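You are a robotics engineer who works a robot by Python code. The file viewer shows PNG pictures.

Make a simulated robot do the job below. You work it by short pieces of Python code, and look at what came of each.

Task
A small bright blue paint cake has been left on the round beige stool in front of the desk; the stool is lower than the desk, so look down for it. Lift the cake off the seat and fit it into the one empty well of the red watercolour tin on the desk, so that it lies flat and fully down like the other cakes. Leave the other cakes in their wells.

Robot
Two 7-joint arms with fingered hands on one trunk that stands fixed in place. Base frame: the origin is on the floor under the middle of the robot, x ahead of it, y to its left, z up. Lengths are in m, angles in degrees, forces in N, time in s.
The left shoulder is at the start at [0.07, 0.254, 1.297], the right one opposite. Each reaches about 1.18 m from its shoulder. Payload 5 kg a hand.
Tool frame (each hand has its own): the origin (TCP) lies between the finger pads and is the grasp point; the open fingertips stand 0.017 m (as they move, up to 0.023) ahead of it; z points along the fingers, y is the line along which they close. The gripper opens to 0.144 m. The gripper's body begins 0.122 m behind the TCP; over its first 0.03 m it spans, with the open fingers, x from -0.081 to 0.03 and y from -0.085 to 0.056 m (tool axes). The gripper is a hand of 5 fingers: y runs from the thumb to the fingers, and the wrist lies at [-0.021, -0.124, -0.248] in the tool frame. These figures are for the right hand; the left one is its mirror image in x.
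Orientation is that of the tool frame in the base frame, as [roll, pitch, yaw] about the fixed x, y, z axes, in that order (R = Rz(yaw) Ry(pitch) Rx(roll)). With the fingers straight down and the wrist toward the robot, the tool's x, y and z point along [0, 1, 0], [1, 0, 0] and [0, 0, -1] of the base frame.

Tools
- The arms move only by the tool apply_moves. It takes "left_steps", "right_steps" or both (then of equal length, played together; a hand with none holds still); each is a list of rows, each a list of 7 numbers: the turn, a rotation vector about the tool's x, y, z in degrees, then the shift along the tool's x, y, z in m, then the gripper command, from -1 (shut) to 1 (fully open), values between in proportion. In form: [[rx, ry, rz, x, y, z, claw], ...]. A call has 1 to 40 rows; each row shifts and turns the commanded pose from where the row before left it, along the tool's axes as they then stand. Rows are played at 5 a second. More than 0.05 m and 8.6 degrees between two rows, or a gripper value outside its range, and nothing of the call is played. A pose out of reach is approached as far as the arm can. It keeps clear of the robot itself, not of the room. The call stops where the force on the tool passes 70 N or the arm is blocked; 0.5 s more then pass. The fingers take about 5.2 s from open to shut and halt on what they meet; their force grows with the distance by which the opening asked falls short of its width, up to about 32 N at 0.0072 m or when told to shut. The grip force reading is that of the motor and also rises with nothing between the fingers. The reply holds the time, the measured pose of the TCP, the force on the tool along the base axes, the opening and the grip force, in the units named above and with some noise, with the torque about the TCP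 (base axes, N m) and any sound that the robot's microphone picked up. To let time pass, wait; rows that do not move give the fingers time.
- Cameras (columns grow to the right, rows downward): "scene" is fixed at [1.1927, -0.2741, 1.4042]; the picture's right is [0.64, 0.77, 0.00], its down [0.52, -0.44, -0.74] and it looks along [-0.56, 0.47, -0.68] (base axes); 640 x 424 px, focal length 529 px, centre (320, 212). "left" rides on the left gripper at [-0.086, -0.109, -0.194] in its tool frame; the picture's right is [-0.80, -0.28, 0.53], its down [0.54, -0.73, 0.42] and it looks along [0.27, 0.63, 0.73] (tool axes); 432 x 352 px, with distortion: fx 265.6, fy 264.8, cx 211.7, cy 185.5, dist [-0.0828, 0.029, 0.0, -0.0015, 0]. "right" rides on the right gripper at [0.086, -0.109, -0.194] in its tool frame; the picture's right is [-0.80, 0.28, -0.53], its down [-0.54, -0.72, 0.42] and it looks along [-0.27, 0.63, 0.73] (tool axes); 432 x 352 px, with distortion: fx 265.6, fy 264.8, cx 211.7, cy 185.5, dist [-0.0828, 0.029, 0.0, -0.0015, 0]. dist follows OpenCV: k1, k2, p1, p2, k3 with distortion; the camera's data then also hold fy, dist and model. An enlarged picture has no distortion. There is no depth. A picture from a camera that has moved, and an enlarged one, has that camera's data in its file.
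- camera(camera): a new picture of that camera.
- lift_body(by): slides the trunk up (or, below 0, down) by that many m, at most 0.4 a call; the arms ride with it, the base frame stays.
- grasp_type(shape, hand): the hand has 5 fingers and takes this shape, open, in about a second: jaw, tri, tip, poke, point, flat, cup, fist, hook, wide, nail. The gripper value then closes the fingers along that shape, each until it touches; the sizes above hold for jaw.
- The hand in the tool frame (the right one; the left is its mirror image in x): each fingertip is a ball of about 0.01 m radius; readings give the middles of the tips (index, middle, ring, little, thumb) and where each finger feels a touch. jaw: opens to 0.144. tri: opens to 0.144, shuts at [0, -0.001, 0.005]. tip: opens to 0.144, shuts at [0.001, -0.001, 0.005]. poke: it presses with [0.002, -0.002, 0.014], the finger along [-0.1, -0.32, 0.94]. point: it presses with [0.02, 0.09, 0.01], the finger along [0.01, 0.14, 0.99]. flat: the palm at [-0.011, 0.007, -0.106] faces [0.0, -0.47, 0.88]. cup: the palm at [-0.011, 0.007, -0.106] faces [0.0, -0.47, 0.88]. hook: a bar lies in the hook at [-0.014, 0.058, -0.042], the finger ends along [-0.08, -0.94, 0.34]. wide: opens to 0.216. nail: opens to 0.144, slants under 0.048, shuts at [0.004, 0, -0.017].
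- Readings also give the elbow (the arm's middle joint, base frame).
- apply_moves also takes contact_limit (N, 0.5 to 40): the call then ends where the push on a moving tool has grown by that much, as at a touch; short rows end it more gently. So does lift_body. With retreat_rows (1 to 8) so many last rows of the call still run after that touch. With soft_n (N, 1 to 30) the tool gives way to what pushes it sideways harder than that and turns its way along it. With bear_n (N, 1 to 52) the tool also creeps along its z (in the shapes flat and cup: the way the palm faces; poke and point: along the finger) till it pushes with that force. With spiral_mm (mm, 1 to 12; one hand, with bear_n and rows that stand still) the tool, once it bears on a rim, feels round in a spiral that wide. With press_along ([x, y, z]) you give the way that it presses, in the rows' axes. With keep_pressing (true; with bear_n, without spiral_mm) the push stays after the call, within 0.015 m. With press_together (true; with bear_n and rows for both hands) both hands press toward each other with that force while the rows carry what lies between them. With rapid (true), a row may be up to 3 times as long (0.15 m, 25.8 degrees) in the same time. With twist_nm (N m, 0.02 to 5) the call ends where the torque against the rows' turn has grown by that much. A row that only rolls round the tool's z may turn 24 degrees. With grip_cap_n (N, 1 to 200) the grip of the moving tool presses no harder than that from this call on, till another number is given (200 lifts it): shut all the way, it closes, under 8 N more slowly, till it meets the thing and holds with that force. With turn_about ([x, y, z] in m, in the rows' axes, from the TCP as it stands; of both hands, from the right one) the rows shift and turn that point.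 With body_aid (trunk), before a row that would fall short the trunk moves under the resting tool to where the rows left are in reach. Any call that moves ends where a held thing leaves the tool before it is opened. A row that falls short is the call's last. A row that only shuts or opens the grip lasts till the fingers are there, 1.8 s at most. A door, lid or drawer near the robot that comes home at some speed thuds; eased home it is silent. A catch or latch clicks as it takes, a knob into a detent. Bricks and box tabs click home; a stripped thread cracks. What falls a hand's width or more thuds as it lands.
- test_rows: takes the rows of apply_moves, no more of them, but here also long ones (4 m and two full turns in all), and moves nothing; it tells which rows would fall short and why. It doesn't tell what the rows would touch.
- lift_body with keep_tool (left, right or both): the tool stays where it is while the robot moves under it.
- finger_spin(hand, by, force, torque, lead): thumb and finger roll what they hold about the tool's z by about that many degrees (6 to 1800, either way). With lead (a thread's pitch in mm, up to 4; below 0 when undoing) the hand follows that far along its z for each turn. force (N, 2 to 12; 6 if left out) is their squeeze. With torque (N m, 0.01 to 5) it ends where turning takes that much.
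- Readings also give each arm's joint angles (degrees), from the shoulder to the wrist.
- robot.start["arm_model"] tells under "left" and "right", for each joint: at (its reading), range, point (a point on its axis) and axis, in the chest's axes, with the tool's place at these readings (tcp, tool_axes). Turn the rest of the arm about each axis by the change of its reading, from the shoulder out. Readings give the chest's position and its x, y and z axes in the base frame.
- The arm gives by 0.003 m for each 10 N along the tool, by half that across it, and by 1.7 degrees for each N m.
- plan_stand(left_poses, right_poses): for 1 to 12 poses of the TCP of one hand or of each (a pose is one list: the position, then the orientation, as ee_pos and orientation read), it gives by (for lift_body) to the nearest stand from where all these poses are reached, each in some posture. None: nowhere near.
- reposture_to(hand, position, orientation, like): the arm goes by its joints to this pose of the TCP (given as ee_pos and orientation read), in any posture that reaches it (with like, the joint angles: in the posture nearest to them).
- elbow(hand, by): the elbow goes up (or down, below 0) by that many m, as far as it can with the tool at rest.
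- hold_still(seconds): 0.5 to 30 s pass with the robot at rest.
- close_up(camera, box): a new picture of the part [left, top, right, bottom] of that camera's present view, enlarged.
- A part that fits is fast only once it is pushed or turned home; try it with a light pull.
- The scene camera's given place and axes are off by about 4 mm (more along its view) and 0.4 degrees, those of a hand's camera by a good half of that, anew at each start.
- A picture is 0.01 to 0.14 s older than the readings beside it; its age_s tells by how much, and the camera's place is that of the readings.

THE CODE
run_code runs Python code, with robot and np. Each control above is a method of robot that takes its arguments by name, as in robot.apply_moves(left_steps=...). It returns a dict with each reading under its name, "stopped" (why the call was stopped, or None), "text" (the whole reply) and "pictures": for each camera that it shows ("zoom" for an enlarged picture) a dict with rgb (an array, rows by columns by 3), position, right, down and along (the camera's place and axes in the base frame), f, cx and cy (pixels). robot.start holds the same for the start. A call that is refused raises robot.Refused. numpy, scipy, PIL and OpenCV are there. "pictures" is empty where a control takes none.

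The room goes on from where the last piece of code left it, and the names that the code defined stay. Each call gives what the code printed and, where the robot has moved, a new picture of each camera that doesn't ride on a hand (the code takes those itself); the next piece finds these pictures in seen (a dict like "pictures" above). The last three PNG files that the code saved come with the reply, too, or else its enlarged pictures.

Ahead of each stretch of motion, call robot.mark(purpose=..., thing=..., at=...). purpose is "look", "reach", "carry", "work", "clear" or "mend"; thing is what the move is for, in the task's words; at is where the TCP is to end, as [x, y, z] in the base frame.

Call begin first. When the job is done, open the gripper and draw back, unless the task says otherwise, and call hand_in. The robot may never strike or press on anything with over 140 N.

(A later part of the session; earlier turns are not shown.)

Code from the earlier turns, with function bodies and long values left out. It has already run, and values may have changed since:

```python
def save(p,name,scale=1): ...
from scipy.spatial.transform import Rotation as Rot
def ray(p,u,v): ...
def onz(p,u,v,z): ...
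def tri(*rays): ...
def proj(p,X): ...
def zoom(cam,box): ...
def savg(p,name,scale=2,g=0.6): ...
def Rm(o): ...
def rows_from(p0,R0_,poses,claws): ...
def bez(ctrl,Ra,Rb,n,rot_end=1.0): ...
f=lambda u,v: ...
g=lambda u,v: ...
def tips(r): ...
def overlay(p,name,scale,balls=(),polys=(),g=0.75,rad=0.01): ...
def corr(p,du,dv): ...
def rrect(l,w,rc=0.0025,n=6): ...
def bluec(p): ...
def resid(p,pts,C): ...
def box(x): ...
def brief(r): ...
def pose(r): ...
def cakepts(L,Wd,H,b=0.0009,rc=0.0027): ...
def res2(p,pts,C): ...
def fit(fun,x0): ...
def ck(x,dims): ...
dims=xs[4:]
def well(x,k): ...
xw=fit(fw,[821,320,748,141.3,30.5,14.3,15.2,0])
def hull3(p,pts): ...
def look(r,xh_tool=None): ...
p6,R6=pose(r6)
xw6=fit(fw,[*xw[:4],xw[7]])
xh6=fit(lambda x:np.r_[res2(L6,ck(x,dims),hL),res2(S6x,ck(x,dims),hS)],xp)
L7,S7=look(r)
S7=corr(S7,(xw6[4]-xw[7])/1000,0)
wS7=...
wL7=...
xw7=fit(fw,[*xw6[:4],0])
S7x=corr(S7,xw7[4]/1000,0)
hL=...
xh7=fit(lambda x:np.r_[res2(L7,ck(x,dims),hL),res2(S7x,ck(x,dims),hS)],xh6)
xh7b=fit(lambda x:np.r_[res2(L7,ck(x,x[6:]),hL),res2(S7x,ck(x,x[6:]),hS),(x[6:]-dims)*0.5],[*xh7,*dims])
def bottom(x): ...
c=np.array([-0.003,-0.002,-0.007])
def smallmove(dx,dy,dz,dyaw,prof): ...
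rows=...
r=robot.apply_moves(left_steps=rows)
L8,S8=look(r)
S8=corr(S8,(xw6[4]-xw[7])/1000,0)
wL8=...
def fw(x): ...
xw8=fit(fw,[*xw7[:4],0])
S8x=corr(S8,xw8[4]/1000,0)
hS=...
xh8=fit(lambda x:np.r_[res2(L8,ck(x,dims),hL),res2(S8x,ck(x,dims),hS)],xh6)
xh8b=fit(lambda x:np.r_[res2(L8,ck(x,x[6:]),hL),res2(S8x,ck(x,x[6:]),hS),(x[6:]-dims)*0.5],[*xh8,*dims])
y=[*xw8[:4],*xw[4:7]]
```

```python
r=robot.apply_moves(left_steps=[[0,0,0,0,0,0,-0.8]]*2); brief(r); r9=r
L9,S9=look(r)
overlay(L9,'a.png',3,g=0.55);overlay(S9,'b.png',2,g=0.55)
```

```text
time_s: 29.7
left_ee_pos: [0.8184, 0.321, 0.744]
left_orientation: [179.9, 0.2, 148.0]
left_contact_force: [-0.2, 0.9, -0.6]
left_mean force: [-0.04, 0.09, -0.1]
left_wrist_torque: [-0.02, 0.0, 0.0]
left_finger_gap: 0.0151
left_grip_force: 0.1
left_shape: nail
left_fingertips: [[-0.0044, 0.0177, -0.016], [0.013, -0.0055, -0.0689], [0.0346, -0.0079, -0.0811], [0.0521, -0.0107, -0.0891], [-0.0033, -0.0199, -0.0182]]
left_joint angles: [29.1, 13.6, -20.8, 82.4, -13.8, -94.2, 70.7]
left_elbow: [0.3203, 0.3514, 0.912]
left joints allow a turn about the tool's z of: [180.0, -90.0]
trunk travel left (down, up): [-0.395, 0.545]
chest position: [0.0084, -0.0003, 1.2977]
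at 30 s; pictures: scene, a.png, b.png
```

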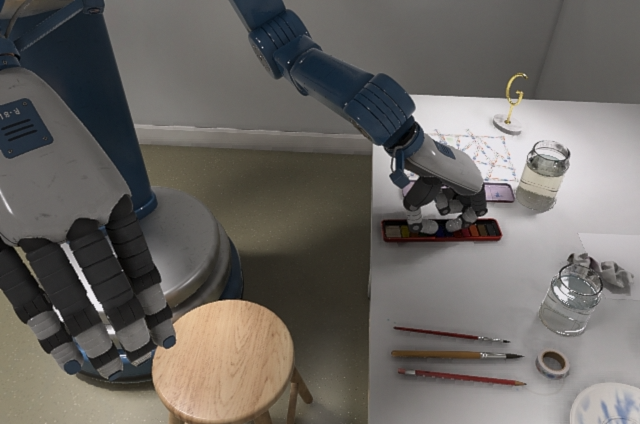

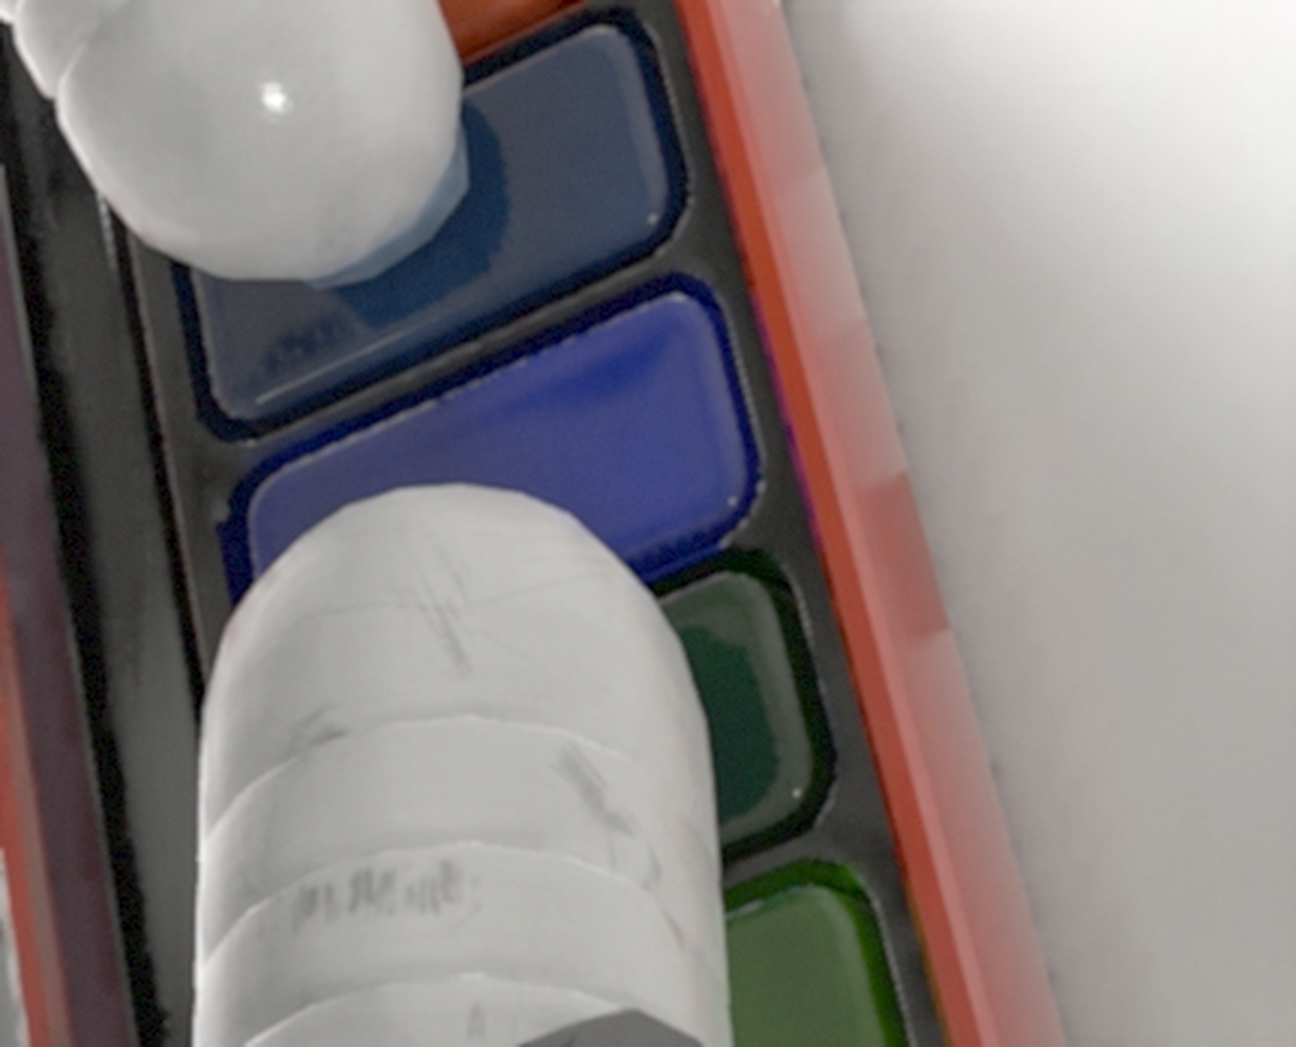

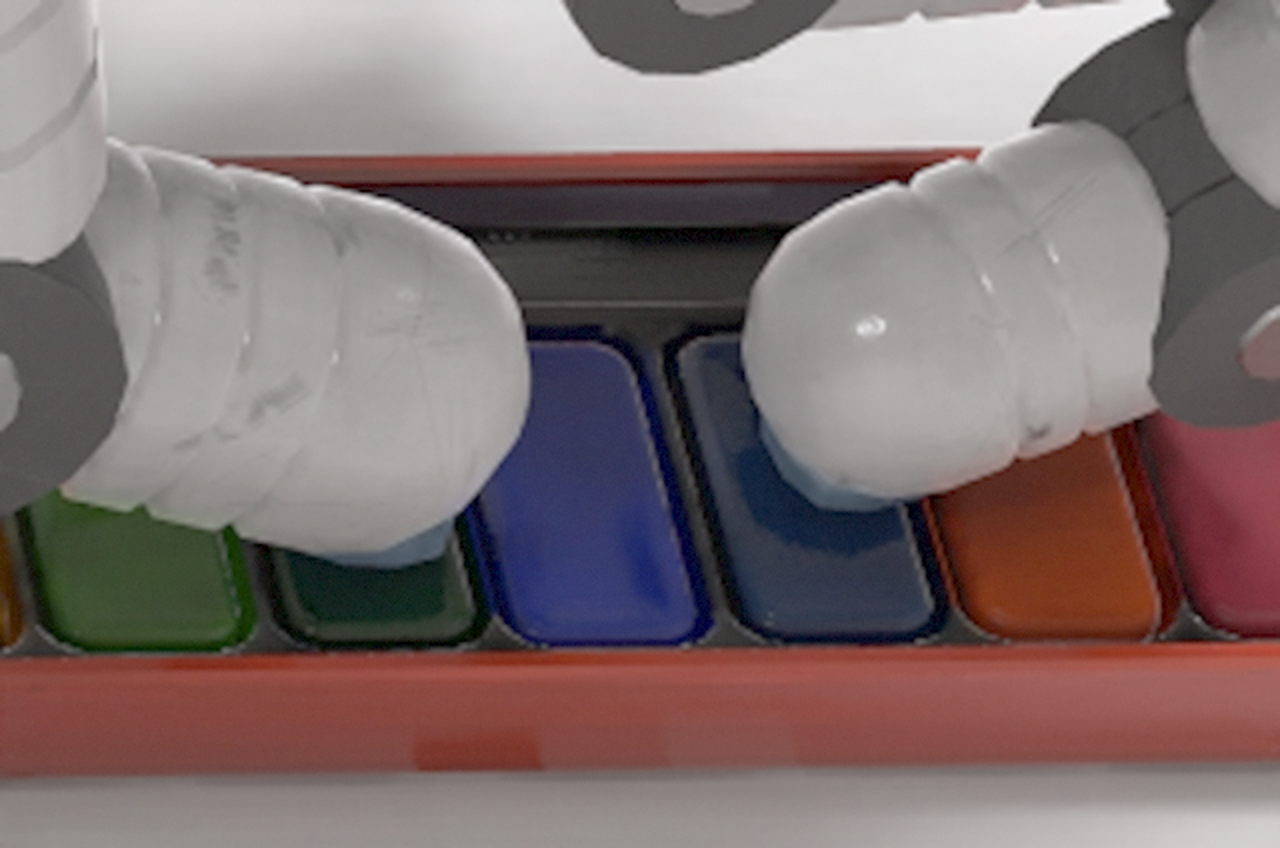

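```python
p9,R9=pose(r9);end=np.array([0.70,0.31,0.93])
robot.mark(purpose='clear',thing='blue paint cake',at=end.tolist())
path=bez([p9,p9+[0,0,0.13],end],R9,Rm([180,0,120]),22)
cl=[-0.8 if q[2]<p9[2]+0.02 else 1.0 for q,_ in path]
r=robot.apply_moves(left_steps=rows_from(p9,R9,path,cl)); brief(r)
overlay(zoom('scene',[370,170,530,276]),'a.png',2);overlay(zoom('scene',[420,216,460,242.5]),'b.png',2,g=0.6)
```

```text
time_s: 34.6
left_ee_pos: [0.6992, 0.3111, 0.9304]
left_orientation: [-179.8, -0.4, 120.0]
left_contact_force: [0.0, -0.4, -0.5]
left_wrist_torque: [-0.04, 0.0, 0.02]
left_finger_gap: 0.1334
left_grip_force: 0.0
left_shape: nail
left_fingertips: [[-0.0002, 0.0749, 0.0062], [0.0123, -0.0057, -0.0672], [0.0346, -0.0102, -0.0794], [0.0507, -0.0116, -0.0882], [-0.0002, -0.083, 0.0019]]
left_joint angles: [24.6, 25.0, -16.6, 118.9, 4.6, -108.9, 46.3]
left_elbow: [0.2793, 0.4436, 0.9216]
left joints allow a turn about the tool's z of: [250.0, -10.0]
trunk travel left (down, up): [-0.395, 0.545]
chest position: [0.0078, 0.0002, 1.2973]
at 35 s; pictures: scene, a.png, b.png
```

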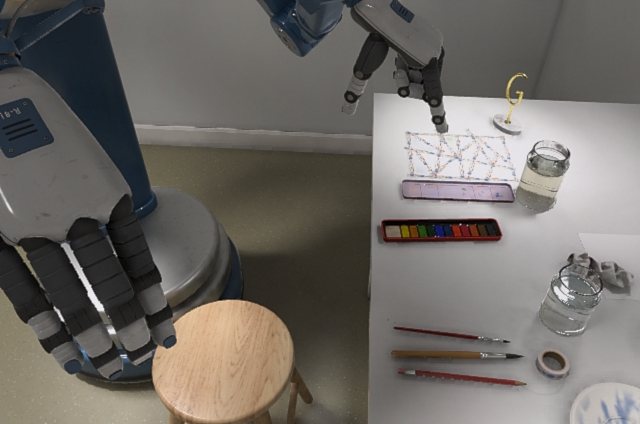

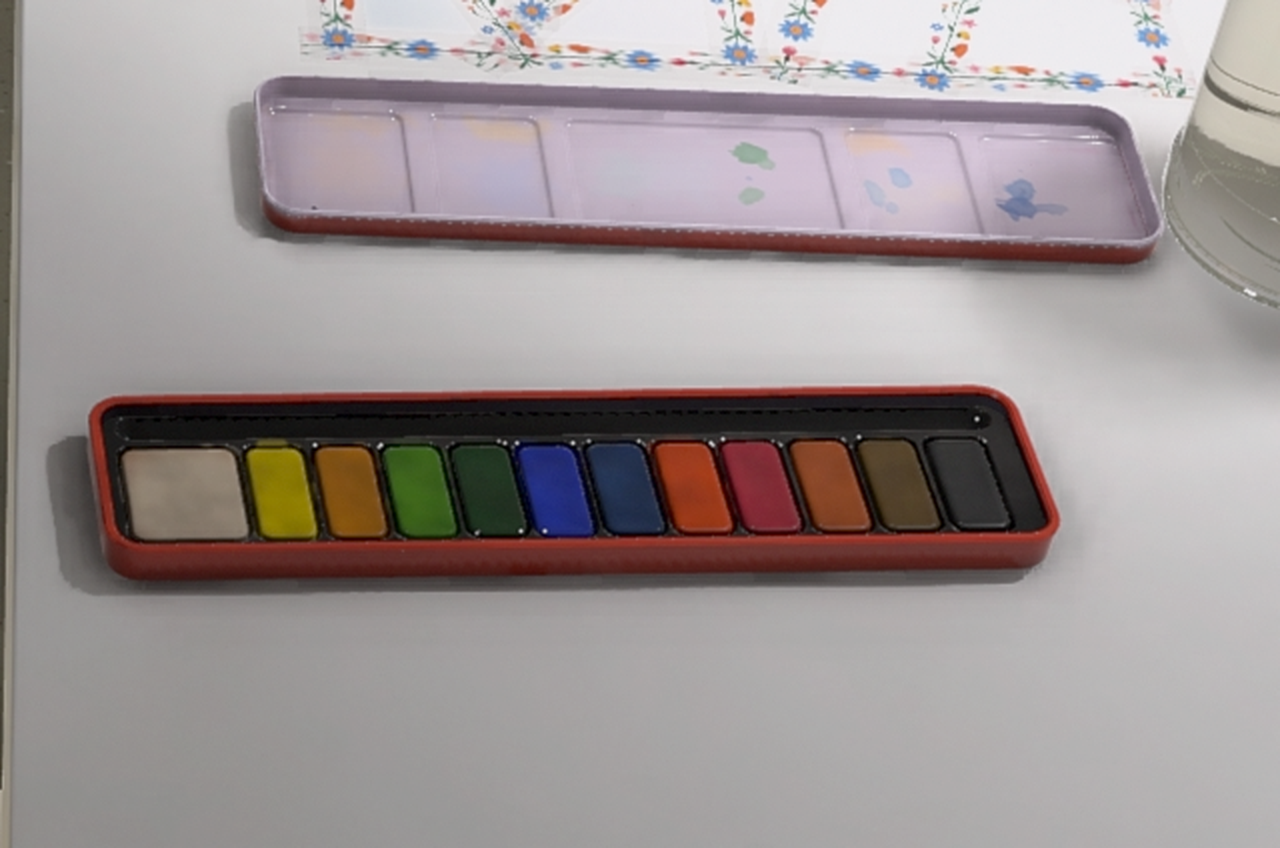

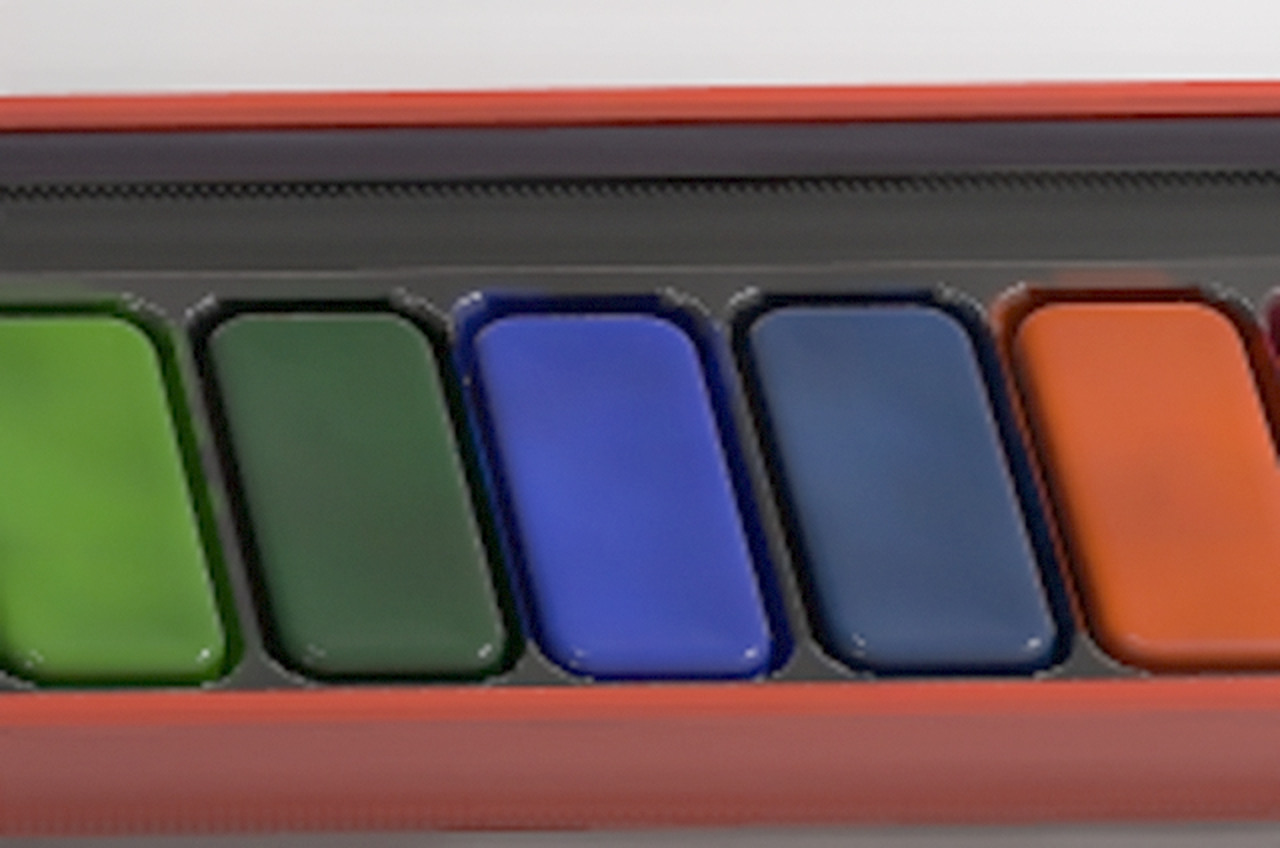

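Request:
hand_in()

```text
Handed in.
```

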